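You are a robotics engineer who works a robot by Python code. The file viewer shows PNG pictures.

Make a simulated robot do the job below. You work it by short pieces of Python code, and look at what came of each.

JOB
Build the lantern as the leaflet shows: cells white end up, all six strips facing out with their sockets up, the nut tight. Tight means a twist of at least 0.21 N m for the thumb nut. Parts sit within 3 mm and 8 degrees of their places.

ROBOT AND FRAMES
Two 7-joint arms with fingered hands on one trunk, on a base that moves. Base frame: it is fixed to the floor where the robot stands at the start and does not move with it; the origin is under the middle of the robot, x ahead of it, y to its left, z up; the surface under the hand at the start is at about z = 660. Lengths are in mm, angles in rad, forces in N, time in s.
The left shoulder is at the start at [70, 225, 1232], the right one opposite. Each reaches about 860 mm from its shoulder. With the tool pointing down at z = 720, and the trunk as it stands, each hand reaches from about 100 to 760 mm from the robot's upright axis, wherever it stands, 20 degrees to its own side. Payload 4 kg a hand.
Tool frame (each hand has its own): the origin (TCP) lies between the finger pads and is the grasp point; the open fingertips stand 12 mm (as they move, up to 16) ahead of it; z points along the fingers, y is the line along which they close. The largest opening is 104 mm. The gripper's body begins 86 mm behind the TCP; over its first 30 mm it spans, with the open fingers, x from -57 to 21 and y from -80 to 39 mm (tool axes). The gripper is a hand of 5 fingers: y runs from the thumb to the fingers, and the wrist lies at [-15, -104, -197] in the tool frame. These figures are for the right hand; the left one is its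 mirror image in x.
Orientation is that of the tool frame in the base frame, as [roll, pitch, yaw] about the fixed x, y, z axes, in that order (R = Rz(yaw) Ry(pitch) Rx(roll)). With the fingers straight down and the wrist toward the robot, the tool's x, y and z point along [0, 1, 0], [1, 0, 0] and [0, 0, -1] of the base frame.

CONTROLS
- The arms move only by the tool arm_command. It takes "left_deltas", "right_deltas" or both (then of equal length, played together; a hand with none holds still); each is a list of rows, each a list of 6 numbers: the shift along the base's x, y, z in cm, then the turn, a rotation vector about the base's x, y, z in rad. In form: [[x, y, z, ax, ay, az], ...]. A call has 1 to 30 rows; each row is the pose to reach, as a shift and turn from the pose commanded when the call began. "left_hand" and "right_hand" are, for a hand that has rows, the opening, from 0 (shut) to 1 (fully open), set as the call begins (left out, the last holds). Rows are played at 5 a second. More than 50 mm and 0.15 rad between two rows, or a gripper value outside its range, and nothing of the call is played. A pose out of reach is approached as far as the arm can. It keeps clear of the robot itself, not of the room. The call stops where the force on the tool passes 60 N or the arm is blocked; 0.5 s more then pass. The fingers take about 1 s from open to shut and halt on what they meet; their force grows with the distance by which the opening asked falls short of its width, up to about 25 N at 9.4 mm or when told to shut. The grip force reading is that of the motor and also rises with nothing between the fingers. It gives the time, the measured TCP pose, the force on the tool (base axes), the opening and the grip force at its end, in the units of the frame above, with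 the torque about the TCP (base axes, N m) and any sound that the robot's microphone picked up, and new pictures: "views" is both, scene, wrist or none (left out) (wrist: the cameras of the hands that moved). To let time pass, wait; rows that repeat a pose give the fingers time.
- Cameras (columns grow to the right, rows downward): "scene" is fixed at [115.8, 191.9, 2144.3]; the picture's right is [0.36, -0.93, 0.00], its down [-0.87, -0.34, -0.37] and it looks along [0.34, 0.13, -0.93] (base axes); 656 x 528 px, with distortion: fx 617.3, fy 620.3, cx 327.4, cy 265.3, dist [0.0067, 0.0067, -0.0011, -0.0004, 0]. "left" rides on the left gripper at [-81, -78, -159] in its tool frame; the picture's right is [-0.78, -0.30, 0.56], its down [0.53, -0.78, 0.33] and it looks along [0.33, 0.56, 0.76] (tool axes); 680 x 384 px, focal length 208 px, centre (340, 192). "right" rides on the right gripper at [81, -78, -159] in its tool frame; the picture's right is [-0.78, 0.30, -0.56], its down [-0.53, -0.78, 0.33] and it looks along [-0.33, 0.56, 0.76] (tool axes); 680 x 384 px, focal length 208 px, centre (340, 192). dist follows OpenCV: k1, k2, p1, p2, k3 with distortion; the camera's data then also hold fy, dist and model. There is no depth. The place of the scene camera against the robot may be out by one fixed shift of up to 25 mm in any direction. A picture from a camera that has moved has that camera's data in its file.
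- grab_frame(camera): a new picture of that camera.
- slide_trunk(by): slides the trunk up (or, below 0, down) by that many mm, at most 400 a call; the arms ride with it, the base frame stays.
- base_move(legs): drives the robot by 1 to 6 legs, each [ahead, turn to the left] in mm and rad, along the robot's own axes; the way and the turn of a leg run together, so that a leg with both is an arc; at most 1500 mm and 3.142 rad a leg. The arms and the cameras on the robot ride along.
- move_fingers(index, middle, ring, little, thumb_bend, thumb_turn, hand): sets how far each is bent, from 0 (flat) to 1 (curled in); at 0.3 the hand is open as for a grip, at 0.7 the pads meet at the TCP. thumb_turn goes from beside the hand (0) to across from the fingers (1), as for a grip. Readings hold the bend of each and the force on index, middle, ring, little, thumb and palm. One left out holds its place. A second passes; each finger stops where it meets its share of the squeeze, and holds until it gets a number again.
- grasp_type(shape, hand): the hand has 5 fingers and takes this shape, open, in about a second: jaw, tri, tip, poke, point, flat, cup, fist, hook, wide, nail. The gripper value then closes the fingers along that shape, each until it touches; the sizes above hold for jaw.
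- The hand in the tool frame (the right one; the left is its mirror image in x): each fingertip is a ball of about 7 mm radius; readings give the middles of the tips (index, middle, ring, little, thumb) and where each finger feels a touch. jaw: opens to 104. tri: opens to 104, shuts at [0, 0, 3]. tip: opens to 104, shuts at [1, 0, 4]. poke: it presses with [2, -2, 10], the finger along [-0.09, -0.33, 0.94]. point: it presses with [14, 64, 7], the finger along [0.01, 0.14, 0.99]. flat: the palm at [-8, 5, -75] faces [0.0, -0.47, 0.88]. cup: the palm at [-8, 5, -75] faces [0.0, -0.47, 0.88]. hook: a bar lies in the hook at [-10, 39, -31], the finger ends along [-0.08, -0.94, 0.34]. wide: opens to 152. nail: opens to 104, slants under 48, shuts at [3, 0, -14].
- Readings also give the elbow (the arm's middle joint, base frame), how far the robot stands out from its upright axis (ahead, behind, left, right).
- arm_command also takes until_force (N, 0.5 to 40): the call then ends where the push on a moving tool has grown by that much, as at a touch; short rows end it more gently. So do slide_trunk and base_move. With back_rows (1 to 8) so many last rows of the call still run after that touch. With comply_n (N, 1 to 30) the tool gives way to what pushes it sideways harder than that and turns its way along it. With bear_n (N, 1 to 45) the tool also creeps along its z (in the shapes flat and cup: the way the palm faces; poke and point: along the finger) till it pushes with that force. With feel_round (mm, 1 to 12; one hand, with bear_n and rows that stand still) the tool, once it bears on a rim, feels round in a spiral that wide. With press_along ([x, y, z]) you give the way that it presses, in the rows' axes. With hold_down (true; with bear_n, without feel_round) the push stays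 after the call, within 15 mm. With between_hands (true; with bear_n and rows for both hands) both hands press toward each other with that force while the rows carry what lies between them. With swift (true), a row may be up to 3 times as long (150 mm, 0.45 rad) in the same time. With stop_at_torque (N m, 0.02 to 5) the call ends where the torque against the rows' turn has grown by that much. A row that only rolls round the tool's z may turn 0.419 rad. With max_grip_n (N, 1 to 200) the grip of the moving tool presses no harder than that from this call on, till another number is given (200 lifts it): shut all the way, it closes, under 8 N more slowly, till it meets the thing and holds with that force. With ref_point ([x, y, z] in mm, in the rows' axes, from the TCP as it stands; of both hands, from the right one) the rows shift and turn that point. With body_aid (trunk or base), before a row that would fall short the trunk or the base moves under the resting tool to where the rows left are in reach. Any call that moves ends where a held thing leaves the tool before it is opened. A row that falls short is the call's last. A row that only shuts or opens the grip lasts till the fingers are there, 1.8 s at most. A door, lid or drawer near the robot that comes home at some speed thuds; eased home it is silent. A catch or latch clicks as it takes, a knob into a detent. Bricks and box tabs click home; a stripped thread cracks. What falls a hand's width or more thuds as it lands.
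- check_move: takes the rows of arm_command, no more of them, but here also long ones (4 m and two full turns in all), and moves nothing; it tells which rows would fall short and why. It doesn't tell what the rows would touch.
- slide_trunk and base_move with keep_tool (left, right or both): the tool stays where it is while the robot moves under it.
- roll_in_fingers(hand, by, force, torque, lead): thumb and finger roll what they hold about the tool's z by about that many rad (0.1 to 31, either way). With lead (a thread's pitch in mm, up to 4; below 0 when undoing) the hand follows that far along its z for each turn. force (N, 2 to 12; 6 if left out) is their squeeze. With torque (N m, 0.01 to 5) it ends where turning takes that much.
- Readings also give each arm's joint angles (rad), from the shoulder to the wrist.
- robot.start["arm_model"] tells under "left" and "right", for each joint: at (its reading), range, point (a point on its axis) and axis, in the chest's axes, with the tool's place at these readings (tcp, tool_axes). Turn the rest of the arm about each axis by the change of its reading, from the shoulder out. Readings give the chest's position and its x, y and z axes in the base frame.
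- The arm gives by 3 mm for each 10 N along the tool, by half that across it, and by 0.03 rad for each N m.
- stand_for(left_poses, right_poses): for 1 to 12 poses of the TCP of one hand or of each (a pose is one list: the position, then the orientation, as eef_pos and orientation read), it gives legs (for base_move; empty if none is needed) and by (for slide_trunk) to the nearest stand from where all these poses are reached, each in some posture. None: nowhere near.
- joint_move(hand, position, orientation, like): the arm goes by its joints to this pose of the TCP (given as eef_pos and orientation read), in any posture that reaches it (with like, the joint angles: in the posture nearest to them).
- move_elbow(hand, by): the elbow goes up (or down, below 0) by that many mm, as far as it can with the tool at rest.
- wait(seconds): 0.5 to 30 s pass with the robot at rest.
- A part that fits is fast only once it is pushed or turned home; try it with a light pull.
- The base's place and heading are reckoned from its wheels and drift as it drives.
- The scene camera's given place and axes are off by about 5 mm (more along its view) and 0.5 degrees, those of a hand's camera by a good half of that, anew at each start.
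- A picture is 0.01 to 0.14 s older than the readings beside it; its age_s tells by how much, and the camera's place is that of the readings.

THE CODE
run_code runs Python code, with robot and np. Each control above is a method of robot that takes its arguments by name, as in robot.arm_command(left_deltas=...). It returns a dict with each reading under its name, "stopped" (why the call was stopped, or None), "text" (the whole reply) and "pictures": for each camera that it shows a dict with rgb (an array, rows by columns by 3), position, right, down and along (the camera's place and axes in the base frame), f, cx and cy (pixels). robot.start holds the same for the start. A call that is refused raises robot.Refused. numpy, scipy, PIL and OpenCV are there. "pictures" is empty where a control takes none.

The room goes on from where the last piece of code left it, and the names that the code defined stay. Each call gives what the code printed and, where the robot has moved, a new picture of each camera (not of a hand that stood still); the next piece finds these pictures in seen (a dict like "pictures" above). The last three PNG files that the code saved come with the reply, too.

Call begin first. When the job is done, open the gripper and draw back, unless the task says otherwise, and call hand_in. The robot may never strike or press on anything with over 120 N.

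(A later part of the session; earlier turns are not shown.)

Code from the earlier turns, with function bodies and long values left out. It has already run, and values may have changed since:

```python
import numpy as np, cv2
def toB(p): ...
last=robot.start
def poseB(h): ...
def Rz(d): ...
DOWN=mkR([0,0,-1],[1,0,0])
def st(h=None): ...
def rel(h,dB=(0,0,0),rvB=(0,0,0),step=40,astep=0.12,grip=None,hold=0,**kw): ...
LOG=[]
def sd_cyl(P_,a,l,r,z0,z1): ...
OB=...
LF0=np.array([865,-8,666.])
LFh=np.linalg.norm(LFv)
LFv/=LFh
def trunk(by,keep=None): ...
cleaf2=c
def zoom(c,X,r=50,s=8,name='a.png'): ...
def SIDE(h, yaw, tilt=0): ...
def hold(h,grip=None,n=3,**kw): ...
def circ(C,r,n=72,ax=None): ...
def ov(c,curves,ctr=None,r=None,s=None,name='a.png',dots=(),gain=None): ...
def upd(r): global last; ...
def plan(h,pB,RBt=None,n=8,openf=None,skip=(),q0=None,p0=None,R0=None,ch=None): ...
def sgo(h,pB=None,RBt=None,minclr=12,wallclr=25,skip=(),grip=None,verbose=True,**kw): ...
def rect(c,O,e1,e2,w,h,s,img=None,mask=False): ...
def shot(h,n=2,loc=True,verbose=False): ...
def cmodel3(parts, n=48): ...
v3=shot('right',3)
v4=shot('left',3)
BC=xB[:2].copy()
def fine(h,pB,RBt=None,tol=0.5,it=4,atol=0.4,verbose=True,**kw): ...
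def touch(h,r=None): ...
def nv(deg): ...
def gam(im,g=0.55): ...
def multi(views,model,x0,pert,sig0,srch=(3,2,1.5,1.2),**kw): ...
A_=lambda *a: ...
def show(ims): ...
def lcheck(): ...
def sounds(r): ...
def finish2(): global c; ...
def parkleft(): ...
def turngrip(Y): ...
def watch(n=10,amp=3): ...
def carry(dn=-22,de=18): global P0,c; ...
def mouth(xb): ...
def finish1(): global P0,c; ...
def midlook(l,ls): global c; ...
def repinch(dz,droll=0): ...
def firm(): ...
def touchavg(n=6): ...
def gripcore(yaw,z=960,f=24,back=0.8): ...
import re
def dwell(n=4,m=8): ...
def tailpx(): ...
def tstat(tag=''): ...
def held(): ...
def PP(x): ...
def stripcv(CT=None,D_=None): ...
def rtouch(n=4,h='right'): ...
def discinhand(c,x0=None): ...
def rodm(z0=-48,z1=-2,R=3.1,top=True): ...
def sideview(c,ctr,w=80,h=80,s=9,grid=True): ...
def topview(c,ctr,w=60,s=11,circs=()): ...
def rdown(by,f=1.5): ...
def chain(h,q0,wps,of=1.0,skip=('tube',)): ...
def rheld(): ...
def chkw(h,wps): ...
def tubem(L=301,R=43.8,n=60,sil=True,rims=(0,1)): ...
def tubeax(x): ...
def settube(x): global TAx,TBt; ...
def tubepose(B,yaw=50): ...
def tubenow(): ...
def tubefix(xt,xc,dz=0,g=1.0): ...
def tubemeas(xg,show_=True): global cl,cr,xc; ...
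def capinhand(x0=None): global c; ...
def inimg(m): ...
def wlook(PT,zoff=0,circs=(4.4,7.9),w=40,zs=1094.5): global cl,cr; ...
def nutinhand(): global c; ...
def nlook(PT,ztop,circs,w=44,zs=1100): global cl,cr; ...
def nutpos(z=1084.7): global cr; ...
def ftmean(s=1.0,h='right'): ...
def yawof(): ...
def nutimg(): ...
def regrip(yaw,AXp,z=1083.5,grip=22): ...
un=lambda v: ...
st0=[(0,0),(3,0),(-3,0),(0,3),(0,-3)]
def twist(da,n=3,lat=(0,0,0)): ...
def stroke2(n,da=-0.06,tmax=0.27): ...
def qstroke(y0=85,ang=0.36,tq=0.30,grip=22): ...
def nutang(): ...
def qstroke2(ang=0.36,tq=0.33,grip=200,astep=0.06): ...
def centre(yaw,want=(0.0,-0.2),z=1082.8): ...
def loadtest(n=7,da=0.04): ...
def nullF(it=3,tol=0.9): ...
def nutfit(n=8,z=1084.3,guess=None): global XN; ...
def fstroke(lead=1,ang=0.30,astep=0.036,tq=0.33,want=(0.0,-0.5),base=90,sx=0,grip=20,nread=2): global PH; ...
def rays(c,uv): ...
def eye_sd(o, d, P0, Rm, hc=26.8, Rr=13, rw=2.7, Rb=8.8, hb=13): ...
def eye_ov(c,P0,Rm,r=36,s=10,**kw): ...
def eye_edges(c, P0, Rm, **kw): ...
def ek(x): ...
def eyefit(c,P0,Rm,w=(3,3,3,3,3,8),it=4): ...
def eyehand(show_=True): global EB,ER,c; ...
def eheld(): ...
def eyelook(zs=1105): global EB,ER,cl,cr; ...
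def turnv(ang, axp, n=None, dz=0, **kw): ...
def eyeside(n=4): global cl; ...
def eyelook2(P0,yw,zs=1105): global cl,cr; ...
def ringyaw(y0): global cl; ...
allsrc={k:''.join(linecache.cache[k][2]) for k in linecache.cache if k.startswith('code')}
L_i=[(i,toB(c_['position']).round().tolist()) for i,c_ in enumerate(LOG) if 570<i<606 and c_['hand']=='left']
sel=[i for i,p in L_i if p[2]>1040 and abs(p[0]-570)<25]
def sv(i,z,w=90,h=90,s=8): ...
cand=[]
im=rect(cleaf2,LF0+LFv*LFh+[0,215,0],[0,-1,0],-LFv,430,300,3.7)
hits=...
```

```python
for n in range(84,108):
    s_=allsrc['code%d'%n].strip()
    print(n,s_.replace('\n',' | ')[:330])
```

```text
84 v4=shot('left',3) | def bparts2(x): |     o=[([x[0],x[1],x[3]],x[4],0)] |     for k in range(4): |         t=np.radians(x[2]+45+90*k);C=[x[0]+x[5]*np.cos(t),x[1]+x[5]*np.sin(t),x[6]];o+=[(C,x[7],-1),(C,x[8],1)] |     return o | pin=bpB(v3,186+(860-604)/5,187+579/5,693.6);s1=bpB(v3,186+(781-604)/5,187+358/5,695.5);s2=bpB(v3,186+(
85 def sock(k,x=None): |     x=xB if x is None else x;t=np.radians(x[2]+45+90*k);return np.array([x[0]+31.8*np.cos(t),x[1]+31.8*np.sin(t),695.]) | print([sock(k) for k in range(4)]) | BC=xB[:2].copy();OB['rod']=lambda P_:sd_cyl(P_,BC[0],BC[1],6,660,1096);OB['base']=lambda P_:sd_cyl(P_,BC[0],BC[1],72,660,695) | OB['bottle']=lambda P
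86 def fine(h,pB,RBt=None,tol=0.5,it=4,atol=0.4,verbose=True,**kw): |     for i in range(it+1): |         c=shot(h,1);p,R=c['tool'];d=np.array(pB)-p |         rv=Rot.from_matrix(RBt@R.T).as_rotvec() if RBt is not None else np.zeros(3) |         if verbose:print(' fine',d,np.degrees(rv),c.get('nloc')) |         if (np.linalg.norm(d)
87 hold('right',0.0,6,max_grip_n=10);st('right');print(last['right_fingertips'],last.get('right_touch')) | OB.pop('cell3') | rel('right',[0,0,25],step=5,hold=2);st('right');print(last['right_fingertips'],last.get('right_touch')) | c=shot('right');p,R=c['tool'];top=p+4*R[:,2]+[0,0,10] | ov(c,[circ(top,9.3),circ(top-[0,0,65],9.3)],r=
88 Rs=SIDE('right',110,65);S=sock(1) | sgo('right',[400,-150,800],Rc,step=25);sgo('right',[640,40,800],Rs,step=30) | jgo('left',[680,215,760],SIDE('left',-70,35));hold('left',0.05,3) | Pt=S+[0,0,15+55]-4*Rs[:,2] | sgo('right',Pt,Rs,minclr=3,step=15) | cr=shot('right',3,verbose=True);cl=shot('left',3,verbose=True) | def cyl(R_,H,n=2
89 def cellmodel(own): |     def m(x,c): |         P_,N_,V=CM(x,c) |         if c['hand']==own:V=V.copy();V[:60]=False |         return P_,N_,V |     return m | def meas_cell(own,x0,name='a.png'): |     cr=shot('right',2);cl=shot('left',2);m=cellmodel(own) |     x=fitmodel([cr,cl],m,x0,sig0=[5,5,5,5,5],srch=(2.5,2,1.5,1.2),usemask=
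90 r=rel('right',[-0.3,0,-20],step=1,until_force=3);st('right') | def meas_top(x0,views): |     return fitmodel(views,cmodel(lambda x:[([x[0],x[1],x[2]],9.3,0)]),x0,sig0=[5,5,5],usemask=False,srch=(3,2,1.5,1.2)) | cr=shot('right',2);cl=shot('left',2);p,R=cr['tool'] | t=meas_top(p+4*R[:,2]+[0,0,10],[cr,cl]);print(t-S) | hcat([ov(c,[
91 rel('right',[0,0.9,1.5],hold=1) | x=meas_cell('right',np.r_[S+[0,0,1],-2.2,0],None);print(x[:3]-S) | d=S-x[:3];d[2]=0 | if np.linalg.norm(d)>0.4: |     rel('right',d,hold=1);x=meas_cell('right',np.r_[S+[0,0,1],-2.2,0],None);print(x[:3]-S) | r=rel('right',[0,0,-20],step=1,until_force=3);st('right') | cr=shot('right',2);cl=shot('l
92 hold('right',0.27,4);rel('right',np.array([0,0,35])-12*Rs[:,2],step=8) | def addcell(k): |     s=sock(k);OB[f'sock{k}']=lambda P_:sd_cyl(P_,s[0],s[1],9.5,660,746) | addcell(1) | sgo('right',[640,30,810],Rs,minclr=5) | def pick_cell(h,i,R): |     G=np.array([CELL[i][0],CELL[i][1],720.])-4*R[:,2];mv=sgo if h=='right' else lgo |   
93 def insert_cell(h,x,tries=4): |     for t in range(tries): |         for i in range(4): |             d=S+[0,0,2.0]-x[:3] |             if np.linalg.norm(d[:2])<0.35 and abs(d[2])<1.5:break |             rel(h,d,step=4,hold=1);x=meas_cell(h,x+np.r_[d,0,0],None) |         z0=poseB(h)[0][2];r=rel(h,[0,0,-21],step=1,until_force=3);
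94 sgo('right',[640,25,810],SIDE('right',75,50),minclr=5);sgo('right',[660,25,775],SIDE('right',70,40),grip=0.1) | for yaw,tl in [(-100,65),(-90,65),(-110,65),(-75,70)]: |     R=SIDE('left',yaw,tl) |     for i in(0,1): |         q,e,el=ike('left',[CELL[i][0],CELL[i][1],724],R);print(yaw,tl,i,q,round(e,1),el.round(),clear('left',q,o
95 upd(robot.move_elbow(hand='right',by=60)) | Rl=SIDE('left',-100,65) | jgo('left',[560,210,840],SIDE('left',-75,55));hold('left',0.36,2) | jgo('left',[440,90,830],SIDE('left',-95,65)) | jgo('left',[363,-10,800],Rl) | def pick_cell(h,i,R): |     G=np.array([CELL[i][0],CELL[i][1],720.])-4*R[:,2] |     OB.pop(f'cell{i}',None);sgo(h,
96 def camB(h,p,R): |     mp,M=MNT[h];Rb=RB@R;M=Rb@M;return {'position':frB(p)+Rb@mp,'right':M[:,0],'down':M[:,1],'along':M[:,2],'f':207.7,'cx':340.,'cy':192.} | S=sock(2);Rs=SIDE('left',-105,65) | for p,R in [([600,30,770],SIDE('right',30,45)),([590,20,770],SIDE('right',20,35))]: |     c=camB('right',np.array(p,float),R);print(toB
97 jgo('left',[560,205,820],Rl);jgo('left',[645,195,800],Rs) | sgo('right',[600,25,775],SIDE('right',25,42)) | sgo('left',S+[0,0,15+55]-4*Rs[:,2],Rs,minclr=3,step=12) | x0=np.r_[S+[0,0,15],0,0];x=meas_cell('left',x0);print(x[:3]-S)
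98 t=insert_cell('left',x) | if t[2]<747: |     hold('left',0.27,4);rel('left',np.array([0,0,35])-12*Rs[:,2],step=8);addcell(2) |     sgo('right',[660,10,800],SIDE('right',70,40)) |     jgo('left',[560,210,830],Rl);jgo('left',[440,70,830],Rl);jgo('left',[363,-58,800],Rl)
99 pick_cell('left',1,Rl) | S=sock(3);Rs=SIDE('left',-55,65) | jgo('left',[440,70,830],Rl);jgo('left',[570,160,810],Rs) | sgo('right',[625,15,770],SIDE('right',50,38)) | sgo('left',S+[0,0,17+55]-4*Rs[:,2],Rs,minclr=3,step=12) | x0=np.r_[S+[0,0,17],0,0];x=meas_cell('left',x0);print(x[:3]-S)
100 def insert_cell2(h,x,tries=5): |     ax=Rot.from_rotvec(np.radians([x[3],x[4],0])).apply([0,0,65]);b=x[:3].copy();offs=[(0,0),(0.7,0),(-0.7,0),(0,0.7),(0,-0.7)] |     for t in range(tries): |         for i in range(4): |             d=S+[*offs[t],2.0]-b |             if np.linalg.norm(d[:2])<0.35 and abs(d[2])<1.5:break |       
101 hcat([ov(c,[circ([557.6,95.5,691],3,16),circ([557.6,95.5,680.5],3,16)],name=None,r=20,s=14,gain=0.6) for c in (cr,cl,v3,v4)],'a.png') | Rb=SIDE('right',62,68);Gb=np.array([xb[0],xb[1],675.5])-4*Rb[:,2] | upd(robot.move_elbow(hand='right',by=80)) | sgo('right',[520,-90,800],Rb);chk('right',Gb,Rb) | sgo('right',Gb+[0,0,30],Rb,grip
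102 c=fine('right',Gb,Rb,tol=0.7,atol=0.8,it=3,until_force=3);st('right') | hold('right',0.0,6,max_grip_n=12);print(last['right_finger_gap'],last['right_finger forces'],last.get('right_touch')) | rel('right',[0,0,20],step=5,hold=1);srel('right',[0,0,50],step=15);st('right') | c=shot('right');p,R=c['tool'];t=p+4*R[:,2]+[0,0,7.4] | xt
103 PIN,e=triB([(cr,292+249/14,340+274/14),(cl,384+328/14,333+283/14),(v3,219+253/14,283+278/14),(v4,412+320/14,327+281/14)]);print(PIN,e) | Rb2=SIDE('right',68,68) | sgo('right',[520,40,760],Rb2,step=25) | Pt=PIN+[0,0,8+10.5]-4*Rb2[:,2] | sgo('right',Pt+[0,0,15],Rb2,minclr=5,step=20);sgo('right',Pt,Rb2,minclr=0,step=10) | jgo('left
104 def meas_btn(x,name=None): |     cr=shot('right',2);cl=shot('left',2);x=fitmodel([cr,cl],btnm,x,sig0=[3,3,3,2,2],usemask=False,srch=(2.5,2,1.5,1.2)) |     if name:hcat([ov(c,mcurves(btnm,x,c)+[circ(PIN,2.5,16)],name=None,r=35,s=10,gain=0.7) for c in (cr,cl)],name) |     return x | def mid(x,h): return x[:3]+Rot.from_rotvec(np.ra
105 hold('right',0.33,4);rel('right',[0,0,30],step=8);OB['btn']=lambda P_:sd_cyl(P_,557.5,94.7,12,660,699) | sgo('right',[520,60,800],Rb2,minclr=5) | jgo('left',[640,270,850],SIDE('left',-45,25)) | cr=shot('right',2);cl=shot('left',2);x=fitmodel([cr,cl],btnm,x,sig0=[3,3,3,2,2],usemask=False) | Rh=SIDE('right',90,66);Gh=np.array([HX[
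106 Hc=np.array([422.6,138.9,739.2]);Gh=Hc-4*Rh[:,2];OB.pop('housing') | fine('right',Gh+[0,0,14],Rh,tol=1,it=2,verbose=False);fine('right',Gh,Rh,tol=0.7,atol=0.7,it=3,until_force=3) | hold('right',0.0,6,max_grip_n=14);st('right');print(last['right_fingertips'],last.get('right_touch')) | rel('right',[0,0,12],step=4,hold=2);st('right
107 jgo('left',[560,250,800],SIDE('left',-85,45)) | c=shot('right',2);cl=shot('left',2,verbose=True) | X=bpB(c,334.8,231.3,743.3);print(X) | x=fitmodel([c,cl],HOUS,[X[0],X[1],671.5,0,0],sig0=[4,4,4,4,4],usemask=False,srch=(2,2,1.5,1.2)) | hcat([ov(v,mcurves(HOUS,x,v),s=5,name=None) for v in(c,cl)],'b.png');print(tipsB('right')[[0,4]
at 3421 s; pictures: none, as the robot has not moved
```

```python
OB['rod']=lambda P_:sd_cyl(P_,628.6,151,17,660,1128)
CT=np.array([627.6,151.0,1004.5])
OB['core']=lambda P_:sd_cyl(P_,628.6,151,44,754,1060);OB['capl']=lambda P_:sd_cyl(P_,628.6,151,51,1058,1068.5)
sgo('left',A_(712,250,1015),SIDE('left',-55,0),step=15,astep=0.08,wallclr=20,minclr=15,until_force=4)
sgo('left',A_(640,315,1000),SIDE('left',-25,5),step=30,astep=0.1,wallclr=20);parkleft()
sgo('right',A_(500,-90,1020),Rz(40)@DOWN,step=35)
trunk(1230-last['chest position'][2],'left');print(lcheck())
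hold('right',0.33,n=3)
KN=A_(577.5,87,693)
for hd,tl in((52,45),(60,50),(70,50),(52,55),(80,45)):
    Rk=SIDE('right',hd,tl);q,e,el,w=plan('right',KN-3.5*Rk[:,2],Rk,skip=('btn','base'),openf=.33);print(hd,tl,round(e,1),q.round(2),el.round(),w[:3])
```

```text
left [ 710.3  248.2 1015. ] elb [ 231.  296. 1124.] [(56, 'core', 34), (63, 'capl', 34)]
left [ 639.9  314.7 1001.5] elb [ 138.  199. 1097.] [(68, 'wall', 41), (94, 'core', 34)]
left [569.3 340.3 849.6] elb [ 125.  252. 1103.] plan [ 126.  250. 1101.] [(67, 'wall', 2, 1.0), (91, 'core', 34, 0.2)]
right [ 500.2  -89.8 1022. ] elb [ 376. -466. 1298.] [(172, 'capl', 2), (179, 'core', 2)]
trunk None 1231.2
[111.08 297.84 922.4 ]
52 45 0.0 [ 0.36 -0.03 -1.27  1.15 -0.68 -1.    2.54] [ 274. -234.  925.] [(25, 'table', 34, 1.0), (26, 'lant', 6, 1.0), (60, 'rod', 6, 1.0)]
60 50 0.0 [ 0.41  0.02 -1.29  1.2  -0.52 -0.95  2.34] [ 289. -250.  931.] [(23, 'lant', 6, 1.0), (25, 'table', 34, 1.0), (53, 'core', 2, 1.0)]
70 50 0.0 [ 0.42  0.08 -1.25  1.24 -0.44 -0.78  2.17] [ 291. -270.  931.] [(19, 'lant', 6, 1.0), (25, 'table', 34, 1.0), (47, 'core', 2, 1.0)]
52 55 0.0 [ 0.46 -0.06 -1.34  1.14 -0.45 -1.15  2.38] [ 301. -223.  939.] [(25, 'table', 34, 1.0), (26, 'lant', 34, 1.0), (54, 'core', 2, 1.0)]
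80 45 0.0 [ 0.36  0.12 -1.12  1.22 -0.36 -0.48  1.94] [ 275. -283.  925.] [(15, 'lant', 6, 1.0), (25, 'table', 34, 1.0), (45, 'core', 2, 1.0)]
at 3434 s; pictures: scene, right, left
```

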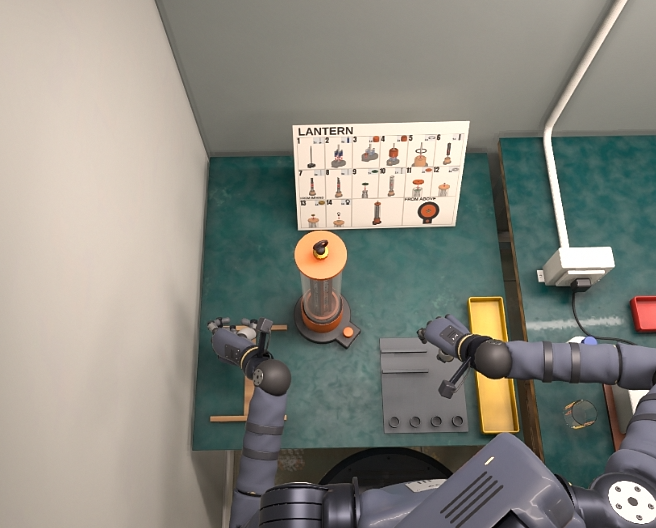

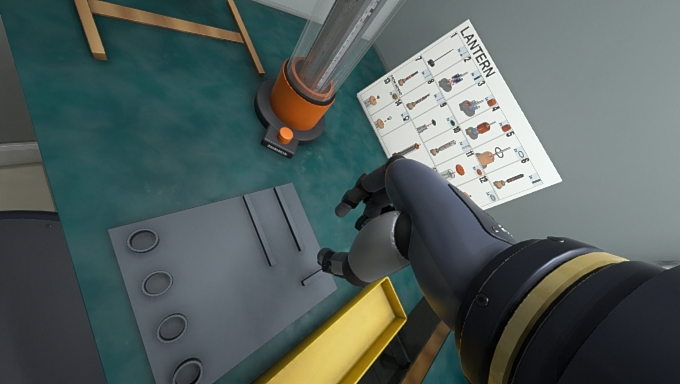

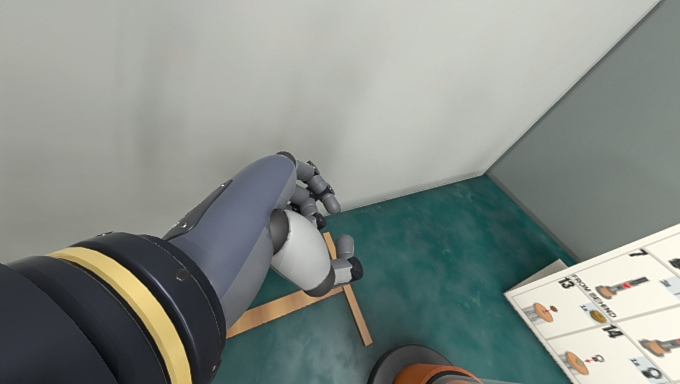

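```python
Rk=SIDE('right',52,50);G=KN-3.5*Rk[:,2]
pre=G-70*Rk[:,2]+[0,0,25]
chkw('right',[(A_(500,-20,810),Rk),(pre,Rk),(G,Rk)])
sgo('right',A_(500,-20,810),Rk,step=25,astep=0.1)
sgo('right',pre,Rk,step=15,until_force=4)
sgo('right',G+[0,0,24],Rk,step=10,skip=('btn','base'),until_force=3)
c=shot('right',5);sc=shot('scene',3)
xk_=multi([c,sc],cmodel3([(0,11.3,0)],n=48),[577.5,87,699.6,0,0],st0,[3,3,1,.2,.2]);p,R=c['tool'];print((R.T@(xk_[:3]-p)).round(1))
show([ov(c,[circ(xk_[:3],11.3,30),circ(xk_[:3]-[0,0,18],12,30)],ctr=xk_[:3],r=50,s=8,name=None,gain=0.8)])
```

```text
12 every row is in reach
right [500.7 -19.7 810.6] elb [ 265. -367.  940.] [(64, 'psu', 64), (132, 'bench2', 64)]
right [547.2  50.9 774.6] elb [ 291. -290.  932.] [(69, 'lant', 6), (73, 'btn', 34)]
right [575.8  84.7 718.5] elb [ 298. -240.  935.] [(26, 'lant', 34), (47, 'core', 34)]
best [576.93  87.87 699.44   0.     0.02] score 81 of 48
[-10.1  -1.4  17.4]
at 3444 s; pictures: scene, right, p5.png
```

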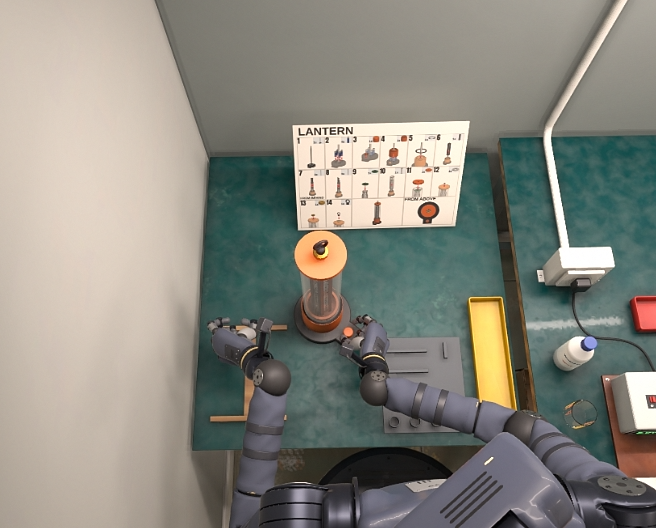

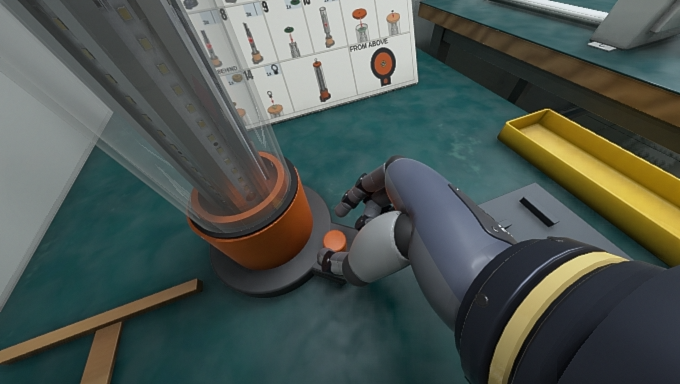

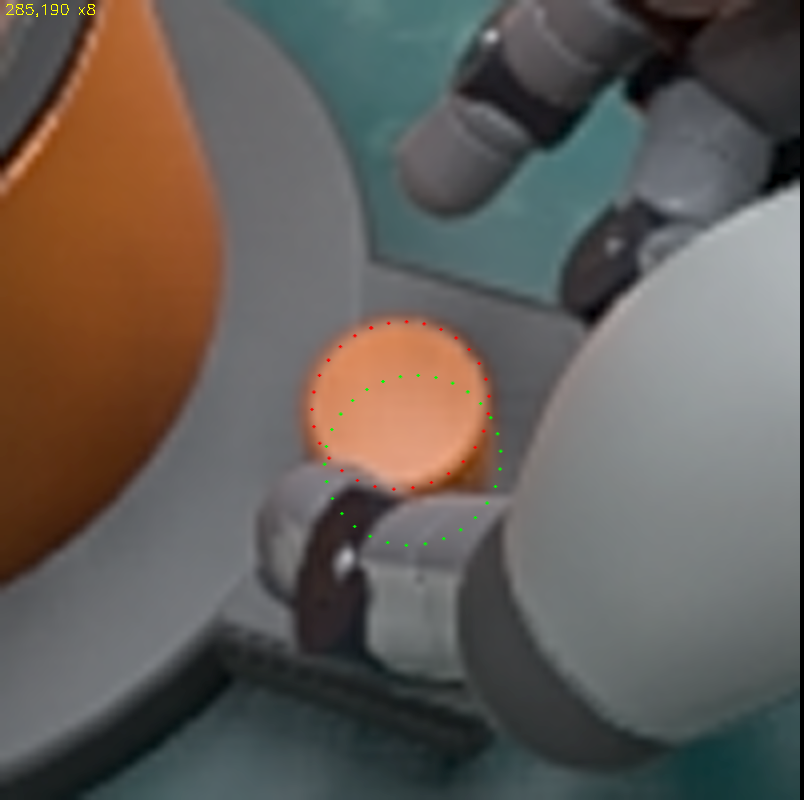

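```python
G=A_(576.9,87.9,693.5)-Rk@A_(0.2,-0.6,3.5)
p,R=c['tool'];rel('right',np.r_[(G-p)[:2],0],hold=1)
c=shot('right',1);r=rdown(c['tool'][0][2]-G[2],2.5);touch('right')
c=fine('right',G,None,tol=0.7,it=1,until_force=3)
r=hold('right',0.0,n=7,max_grip_n=9);rtouch(2);F,T=ftmean(1);print(F.round(1),T.round(2))
r=rdown(-3,2.5);F,T=ftmean(1);print(F.round(1));rtouch(2)
c=shot('right',4);xk2=multi([c],cmodel3([(0,11.3,0)],n=48),[576.9,87.9,701,0,0],[(0,0,0),(0,0,2),(0,0,-2)],[.2,.2,3,.2,.2])
```

```text
None [ 0.5  0.3 -0.2] [577.4  85.3 696.1]
[] gap 33.5 ff [0.1, 0.1, 0.0, 0.1, 0.1, 0.1] tips [0.8, 24.4, 4.2] [0.2, -24.6, 3.4]
 fine [-0.7   0.21  0.34] [0. 0. 0.] 24
 fine [ 0.57 -0.04  0.04] [0. 0. 0.] 24
[[0.8, 11.8, 3.2], [1.6, -12.0, 2.3]] 19.3 9.4 [6.9, 0.0, 0.1, 0.0, 8.4, 0.0]
[-1.6  1.  -0.2] [-0.01 -0.02  0.04]
None [0.2 0.7 0.2] [575.5  86.2 700. ]
[-0.6  0.5 -0.4]
[[0.2, 11.9, 3.6], [1.2, -10.7, 1.7]] 19.2 8.7 [7.5, 0.0, 0.0, 0.0, 7.9, 0.1]
best [576.9  87.9 701.    0.    0. ] score 11 of 48
at 3455 s; pictures: scene, right
```

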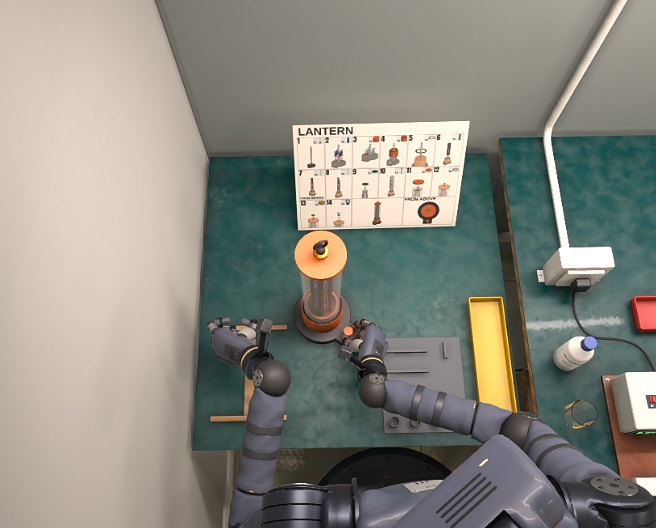

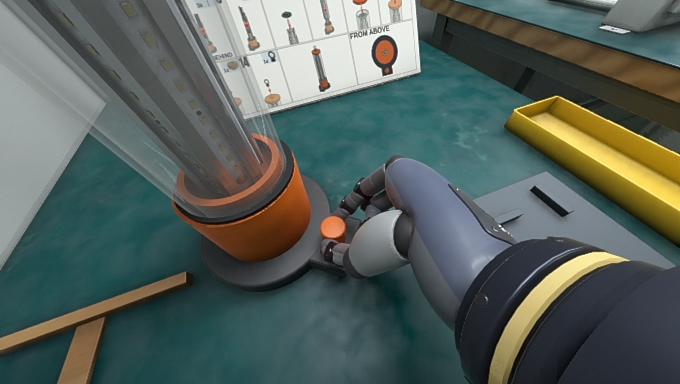

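```python
r=rdown(6,2.5);F,T=ftmean(0.5);print(F.round(1));touch('right')
r=hold('right',0.0,n=4,max_grip_n=17);touch('right')
for f in(5,10):
    r=hold('right',None,8,bear_n=f,press_along=[0,0,-1]);sounds(r);F,T=ftmean(0.5);print(f,poseB('right')[0].round(1),F.round(1));touch('right')
    if 'heard' in r['text']:break
```

```text
None [-2.9  1.   1.1] [576.1  85.9 694.1]
[-2.2  1.1  0.6]
['right_touch: [[1.5, 11.7, 3.1], -, -, -, [1.8, -12.0, 2.2]]'] gap 19.1 ff [6.9, 0.0, 0.0, 0.0, 9.1, 0.0] tips [1.7, 15.6, 4.7] [1.7, -16.7, 3.4]
['right_touch: [[1.6, 11.1, 2.2], -, -, -, [1.7, -12.4, 2.8]]'] gap 19.5 ff [14.3, 0.0, 0.0, 0.0, 16.5, 0.0] tips [0.0, 14.6, 2.4] [0.6, -15.1, 2.8]
5 [576.2  85.1 692.7] [-3.2 -0.5  4.6]
['right_touch: [[1.6, 11.5, 1.8], -, -, -, [1.0, -13.4, 4.3]]'] gap 19.4 ff [14.6, 0.1, 0.0, 0.0, 22.0, 0.2] tips [1.5, 14.6, 2.6] [0.6, -15.1, 2.8]
10 [575.8  85.  692.3] [-3.7 -2.1  9.7]
['right_touch: [[1.9, 11.1, 2.0], -, -, -, [1.0, -13.4, 5.2]]'] gap 19.4 ff [15.4, 0.0, 0.0, 0.1, 26.2, 0.1] tips [1.5, 14.6, 2.6] [1.6, -16.1, 3.3]
at 3462 s; pictures: scene, right
```

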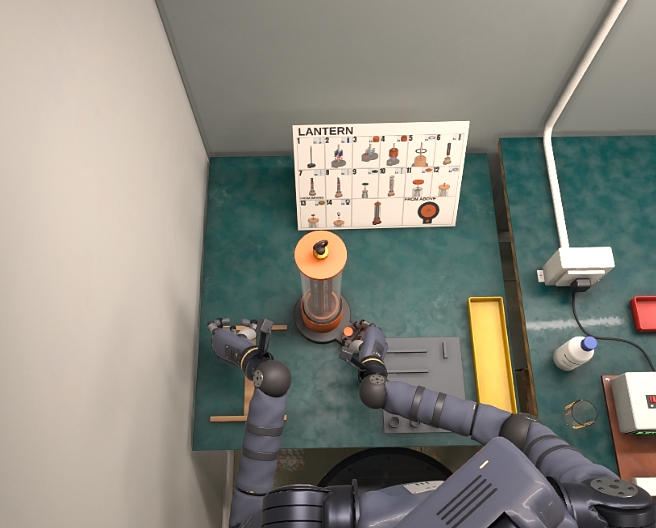

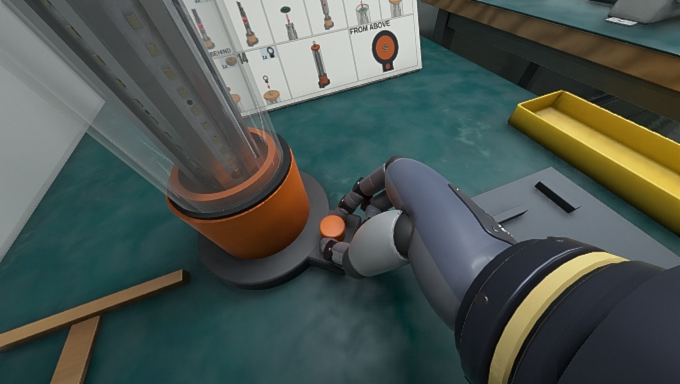

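```python
r=rel('right',[-0.6,-0.3,2.2],step=1,hold=1);F,T=ftmean(0.5);print(F.round(1))
r=hold('right',0.33,n=5);sounds(r);touch('right')
r=rdown(-32,3)
X=A_(576.9,87.9,690);pts=np.vstack([circ(X+[0,0,10],14,8),circ(X-[0,0,10],14,8)])
```

```text
[-2.1 -0.4  6. ]
  >> heard: snap
heard: snap
['right_touch: [[-5.1, 26.6, 10.7], -, -, -, [-5.1, -28.1, 11.0]]'] gap 35.8 ff [1.4, 0.1, 0.1, 0.1, 2.3, 0.1] tips [0.2, 26.6, 4.3] [0.4, -25.8, 3.0]
None [-0.9 -0.2 -0.3] [575.2  86.3 723.7]
at 3469 s; pictures: scene, right
```

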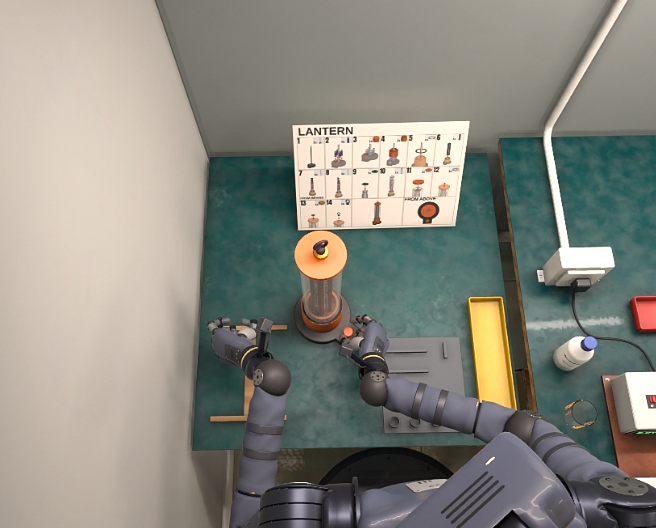

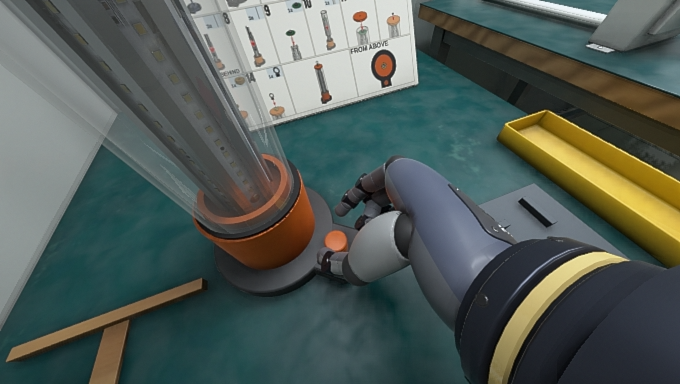

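```python
c=shot('right',5);sc=shot('scene',3)
xk_=multi([c,sc],cmodel3([(0,11.3,0)],n=48),[576.9,87.9,699.0,0,0],st0,[3,3,2,.2,.2])
G=A_(xk_[0],xk_[1],694.0)-Rk@A_(0.6,-0.3,3.5)
p,R=c['tool'];rel('right',np.r_[(G-p)[:2],0],hold=1)
c=shot('right',1);r=rdown(c['tool'][0][2]-G[2],2.5);touch('right')
r=hold('right',0.0,n=7,max_grip_n=9);rtouch(2);F,T=ftmean(1);print(F.round(1),T.round(2))
r=rdown(-3,3.0);F,T=ftmean(1);print(F.round(1));rtouch(2)
```

```text
best [577.49  88.11 698.45   0.     0.02] score 78 of 48
None [ 0.1 -1.7  0.1] [576.   86.4 696.3]
[] gap 34.0 ff [0.0, 0.0, 0.0, 0.1, 0.1, 0.1] tips [0.4, 24.7, 3.7] [-0.2, -25.7, 2.4]
[[0.6, 11.3, 3.6], [-0.3, -12.8, 3.2]] 17.5 9.2 [8.8, 0.0, 0.0, 0.1, 9.3, 0.1]
[-0.7  0.4  0. ] [0.02 0.02 0.  ]
None [-0.2  1.  -2.6] [576.1  86.5 697.5]
[-0.6  0.3 -3. ]
[[0.6, 11.3, 5.1], [-1.5, -13.1, 4.2]] 16.3 9.0 [7.6, 0.1, 0.0, 0.0, 7.6, 0.1]
at 3479 s; pictures: scene, right
```

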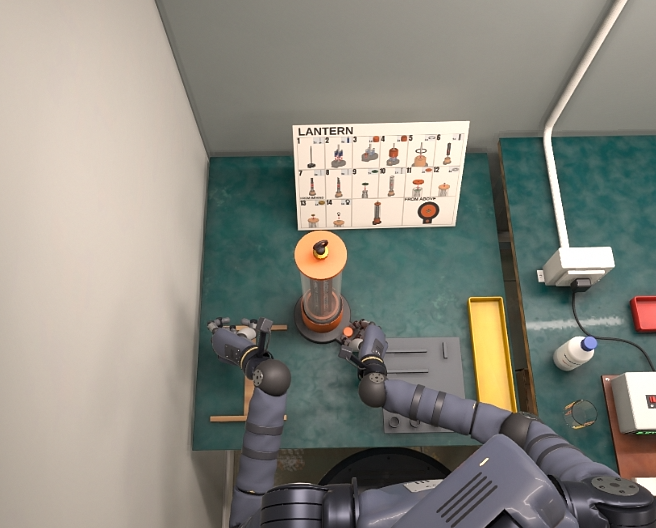

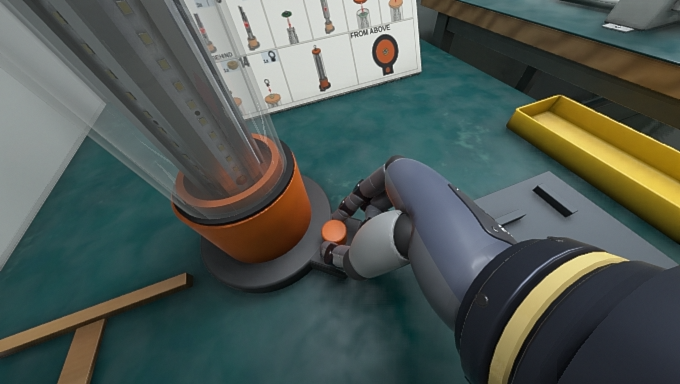

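```python
r=rdown(1.5,5);r=hold('right',0.33,n=5);sounds(r)
r=rdown(-28,3)
sgo('right',G-70*Rk[:,2]+[0,0,35],Rk,step=15,skip=('btn','base'),until_force=4)
sgo('right',A_(500,-20,830),Rk,step=25)
sgo('right',A_(520,-70,900),Rz(50)@DOWN,step=25,astep=0.1)
trunk(1385-last['chest position'][2],'left');print(lcheck())
hold('right',0.0,n=4,max_grip_n=12);print(last['right_fingertips'])
RP=Rz(50)@DOWN;PP_=A_(628.6,151,1068.2)+37*nv(320)
tg=PP_-RP@A_(0.3,-0.5,10.5)
print(tg,plan('right',tg+[0,0,20],RP,skip=('capl','core'),openf=0.0,p0=tg+[0,-60,70])[1:])
sgo('right',A_(610,10,1160),RP,step=25,astep=0.08)
sgo('right',tg+[12,-12,75],RP,step=15,minclr=5,until_force=3)
c=shot('right',3);show([gam(zoom(c,PP_+[0,0,20],r=70,s=5,name=None))])
```

```text
None [1.  0.2 0.7] [576.4  86.4 698. ]
None [-0.8 -0.  -0.1] [576.5  87.1 725.5]
right [549.   49.3 786. ] elb [ 289. -292.  938.] [(72, 'lant', 34), (77, 'core', 34)]
right [499.4 -19.8 828.3] elb [ 261. -367.  945.] [(66, 'psu', 64), (140, 'bench2', 64)]
right [520.1 -69.3 901. ] elb [ 397. -460. 1150.] [(149, 'core', 2), (170, 'capl', 35)]
trunk None 1383.8
[ 111.3   265.84 1061.5 ]
[[2.4, 1.8, 4.0], [-9.0, -3.8, -53.7], [-25.2, -7.3, -61.1], [-35.6, -8.4, -67.3], [-0.2, -7.1, 3.3]]
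Traceback (most recent call last):
  File "code587", line 10, in <module>
    print(tg,plan('right',tg+[0,0,20],RP,skip=('capl','core'),openf=0.0,p0=tg+[0,-60,70])[1:])
             ~~~~^^^^^^^^^^^^^^^^^^^^^^^^^^^^^^^^^^^^^^^^^^^^^^^^^^^^^^^^^^^^^^^^^^^^^^^^
  File "code51", line 8, in plan
    RBt=R0 if RBt is None else RBt;q=np.array(last[h+'_joint angles'] if q0 is None else q0);rv=Rot.from_matrix(RBt@R0.T).as_rotvec();worst={};emax=0
                                                                                                                    ^^^^
AttributeError: 'NoneType' object has no attribute 'T'
at 3498 s; pictures: scene, right
```

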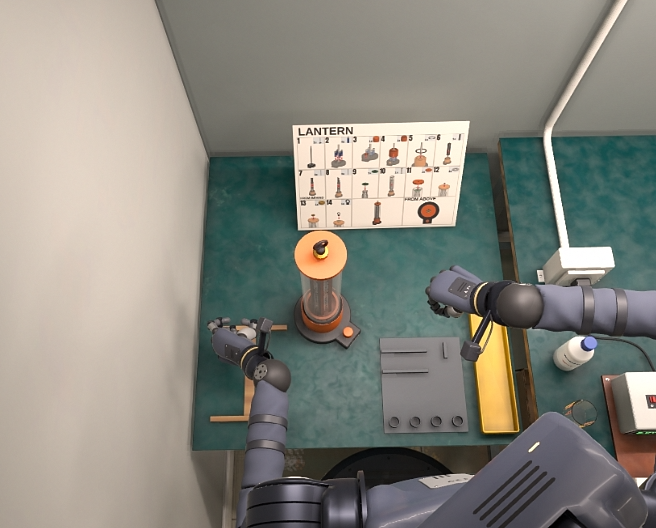

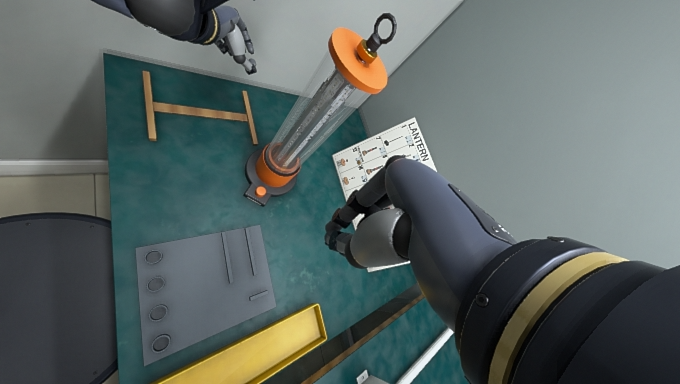

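```python
sgo('right',A_(600,-10,1150),RP,step=25,astep=0.08)
sgo('right',tg+[14,-12,45],RP,step=15,minclr=5,until_force=3)
sgo('right',tg+[0,0,12],RP,step=6,minclr=3,skip=('capl','core'),until_force=3)
r=rdown(16,2.5);touch('right')
if r['stopped'] and poseB('right')[0][2]<1082:
    for f in(10,20):
        r=hold('right',None,10,bear_n=f,press_along=[0,0,-1]);sounds(r);F,T=ftmean(0.5);print(f,poseB('right')[0].round(1),F.round(1));touch('right')
        if np.linalg.norm(F[:2])>3.5:break
r=rel('right',[0,0,25],step=3);sounds(r)
```

```text
right [ 598.7   -9.1 1151.2] elb [ 449. -396. 1353.] [(118, 'rod', 2), (125, 'capl', 6)]
right [ 671.1  115.4 1121.6] elb [ 479. -249. 1333.] [(31, 'rod', 5), (44, 'capl', 34)]
right [ 658.4  127.3 1091.3] elb [ 476. -242. 1319.] [(12, 'rod', 34), (289, 'wall', 2)]
None [0.  1.4 0.6] [ 658.1  127.2 1075.2]
[] gap 0.1 ff [0.1, 0.0, 0.1, 0.0, 0.0, 0.0] tips [4.6, -8.3, -1.6] [-4.1, 4.5, -2.2]
at 3513 s; pictures: scene, right
```

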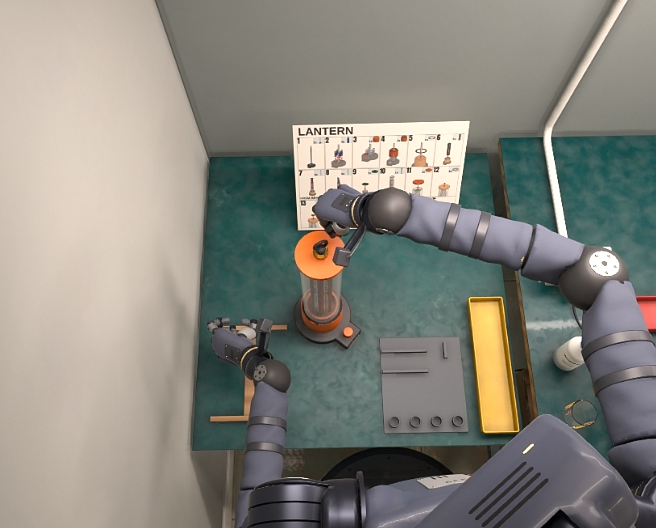

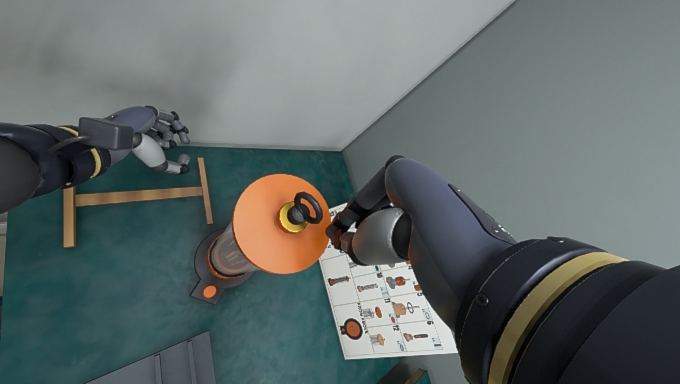

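```python
hold('right',0.2,n=3);hold('right',0.06,n=4);print(last['right_fingertips'],poseB('right')[0].round(1))
r=rdown(26,2.5);touch('right')
if r['stopped'] and poseB('right')[0][2]<1083:
    for f in(10,20):
        r=hold('right',None,10,bear_n=f,press_along=[0,0,-1]);sounds(r);F,T=ftmean(0.5);print(f,poseB('right')[0].round(1),F.round(1));touch('right')
        if np.linalg.norm(F[:2])>3.5:break
r=rel('right',[0,0,25],step=2);sounds(r)
```

```text
[[0.8, 11.0, 3.3], [-9.1, -3.9, -47.1], [-25.5, -7.4, -55.4], [-35.6, -8.3, -62.2], [-0.2, -10.6, 2.4]] [ 657.4  127.4 1101.6]
None [ 1.  -1.1  7.9] [ 658.7  127.5 1080.1]
[] gap 5.1 ff [0.2, 0.0, 0.0, 0.0, 0.2, 0.0] tips [0.8, 11.0, 3.3] [-0.2, -10.6, 2.4]
at 3523 s; pictures: scene, right
```

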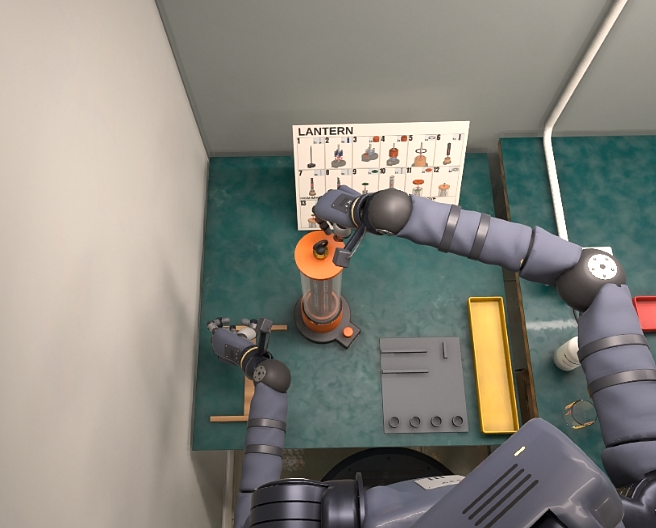

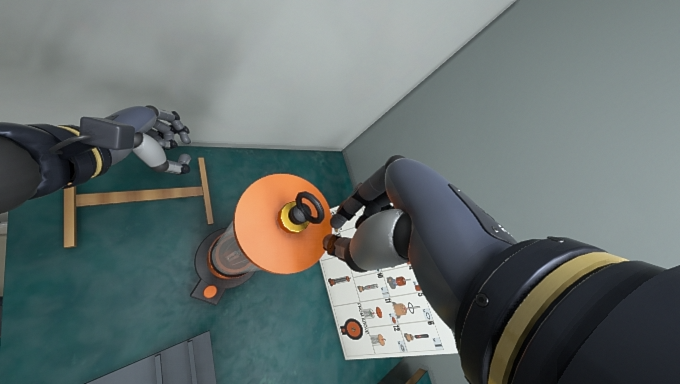

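```python
p,R=poseB('right');r=rel('right',[0,0,1082.5-p[2]],step=3,until_force=3);print(poseB('right')[0].round(1))
for f in(10,20):
    r=hold('right',None,10,bear_n=f,press_along=[0,0,-1]);sounds(r);F,T=ftmean(0.5);print(f,poseB('right')[0].round(1),F.round(1));touch('right')
    if np.linalg.norm(F[:2])>3.5:break
r=rel('right',[0,0,25],step=2);sounds(r)
```

```text
[ 657.9  127.3 1082.6]
10 [ 658.6  126.8 1079.7] [ 2.  -1.2  9.7]
[] gap 5.2 ff [0.0, 0.0, 0.1, 0.0, 0.0, 0.1] tips [0.8, 11.0, 3.3] [-0.8, -10.2, 2.5]
20 [ 659.6  128.1 1079.6] [ 2.5 -1.9 20.2]
['right_touch: [[4.3, 12.3, 11.6], -, -, -, [2.2, -13.0, 12.7]]'] gap 5.4 ff [0.5, 0.0, 0.0, 0.0, 0.7, 0.0] tips [0.8, 11.0, 3.3] [-0.9, -10.1, 3.4]
at 3533 s; pictures: scene, right
```

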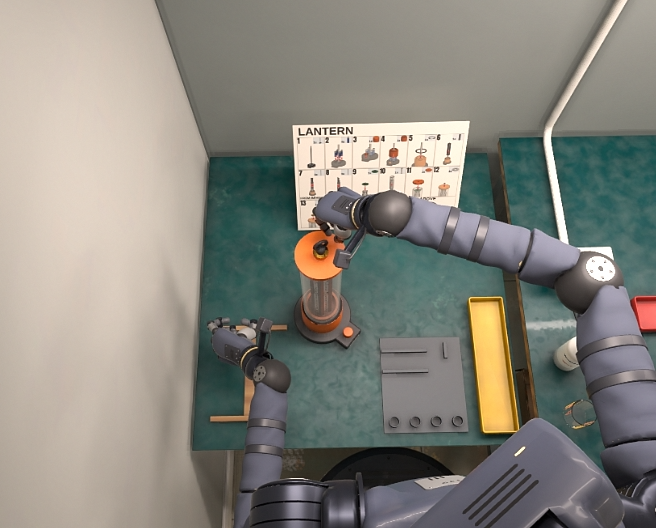

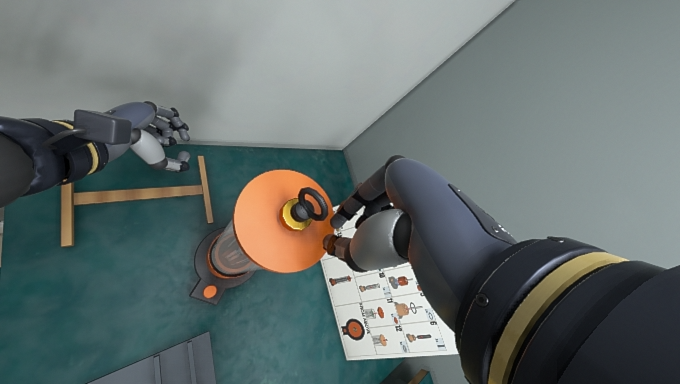

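```python
X=A_(BC[0],BC[1],690);print(BC)
show([gam(zoom(v,X,r=75,s=5,name=None)) for v in(v3,v4)])
for n in range(141,179):
    s_=allsrc['code%d'%n].strip()
    if re.search(r'until_force|down\(',s_):print(n,[l.strip()[:170] for l in s_.split('\n') if re.search(r'until_force|down\(',l)][:3])
```

```text
[630.83 128.98]
155 ["r=rel('right',55*Rc[:,2],step=8,until_force=2.5);print(r['stopped'])"]
165 ["r=rel('right',[0,0,-(xf[2]-1050)],step=5,until_force=3);print(r['stopped']);st('right')"]
166 ["r=rel('right',[0,0,-(xf[2]-1050)],step=5,until_force=3);print(r['stopped']);st('right')"]
167 ["r=rel('right',[-0.3,-0.3,-35],step=3,until_force=4);print(r['stopped']);st('right');touch('right')"]
168 ["r=upd(robot.slide_trunk(by=-170,until_force=4));print(r['stopped'],r['chest position']);st('right');touch('right')"]
169 ["r=rel('right',[0,0,-82],step=5,until_force=5);print(r['stopped']);st('right')", "r=rel('right',[0,0,-14],step=1.5,until_force=5);print(r['stopped']);st('right')"]
at 3533 s; pictures: p6.png
```

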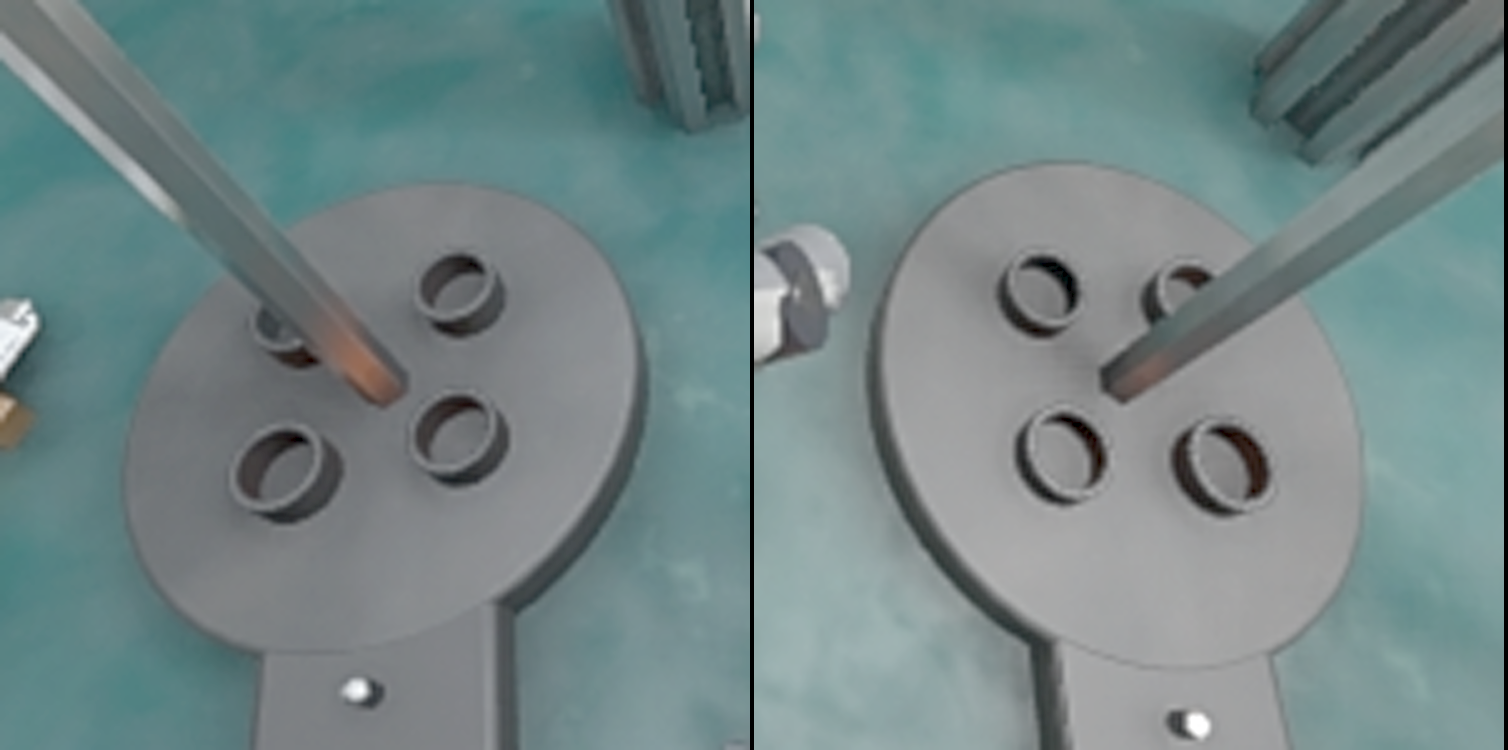

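```python
print(poseB('right'), poseB('left'))
```

```text
(array([ 658.31,  126.59, 1092.  ]), array([[-0.76,  0.65, -0.  ],
       [ 0.65,  0.76, -0.  ],
       [ 0.  , -0.01, -1.  ]])) (array([571.03, 341.25, 849.8 ]), array([[-0.71,  0.09,  0.7 ],
       [ 0.06,  1.  , -0.07],
       [-0.71, -0.  , -0.71]]))
at 3533 s; pictures: none, as the robot has not moved
```

```python
upd(robot.wait(seconds=0.5))
st()
print(last['text'][:1500])
c=shot('right',2,loc=False); cs=shot('scene',1)
show([c['rgb'],cs['rgb']])
```

```text
left B [571.03 341.25 849.7 ] z [0.703, -0.065, -0.708] y [0.088, 0.996, -0.004] F [-0.31  0.56  0.5 ] T [-0.01, -0.02, 0.02] gap 23.2 gf 0.0 ff [0.0, 0.0, 0.1, 0.0, 0.0, 0.0] elb [ 106.24  273.77 1027.3 ] q [-0.22, 0.26, -0.05, 1.71, -0.63, -0.91, 2.2]
right B [ 658.5   126.51 1091.9 ] z [-0.004, -0.004, -1.0] y [0.648, 0.761, -0.006] F [-0.59  0.14 -0.9 ] T [-0.02, 0.02, -0.03] gap 5.0 gf 0.0 ff [0.1, 0.0, 0.0, 0.0, 0.0, 0.1] elb [ 478.44 -243.17 1302.3 ] q [1.44, 0.01, -1.54, 1.24, 1.18, -0.96, 0.44]
clock: 3533.4
left_eef_pos: [397.9, 533.1, 849.7]
left_orientation: [-3.136, 0.784, -2.835]
left_ft_force: [-0.5, 0.4, 0.5]
left_mean force: [0.4, -0.01, -0.05]
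left_wrist_torque: [0.0, -0.02, 0.02]
left_finger_gap: 23.2
left_finger_force: 0.0
left_shape: nail
left_bend: [0.72, 0.93, 0.95, 0.96, 0.5, 1.0]
left_finger forces: [0.0, 0.0, 0.1, 0.0, 0.0, 0.0]
left_fingertips: [[-2.7, 18.0, -14.1], [8.6, -4.7, -46.9], [24.4, -7.6, -55.1], [36.2, -7.0, -62.5], [-2.9, -19.4, -14.5]]
left_joint angles: [-0.216, 0.257, -0.051, 1.712, -0.627, -0.913, 2.201]
left_elbow: [-6.1, 293.6, 1027.3]
right_eef_pos: [560.6, 367.9, 1091.9]
right_orientation: [-3.136, 0.0, 2.827]
right_ft_force: [-0.6, -0.1, -0.9]
right_mean force: [-0.26, -0.17, 0.01]
right_wrist_torque: [-0.03, 0.01, -0.03]
right_finger_gap: 5.0
right_finger_force: 0.0
right_shape: tip
right_bend: [0.66, 0.93, 0.95, 0.96, 0.68, 1.0]
right_finger forces: [0.1, 0.0, 0.0, 0.0, 0.0, 0.1]
right_fingertips: [[0.8, 11.0, 3.3], [-9.1, -3.9, -47.1], [-25.5, -7.4, -55.4], [-36.6, -8.7, -62.0], [-0.2, -10.5, 3.1]]
right_joint angles: [1.435, 0.012, -1.543, 1.241, 1.178, -0.956, 0.438]
right_elbow: [535.0, -42.5, 1302.3]
trunk travel left (down, up): [-837.0, 103.0]
robot x, y, heading: [88.3, 2.6, 0.382]
stands out: [638.0, 270.0, 440.0, 308.0]
chest position: [88.1, 1.0, 1343.0]
chest axes: [[0.9274, 0.374, -0.0001], [-0.374, 0.9274, -0.0001], [0.0001, 0.0002, 1.0]]
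stops so far: 1
at 3533 s; pictures: scene, p0.png
```

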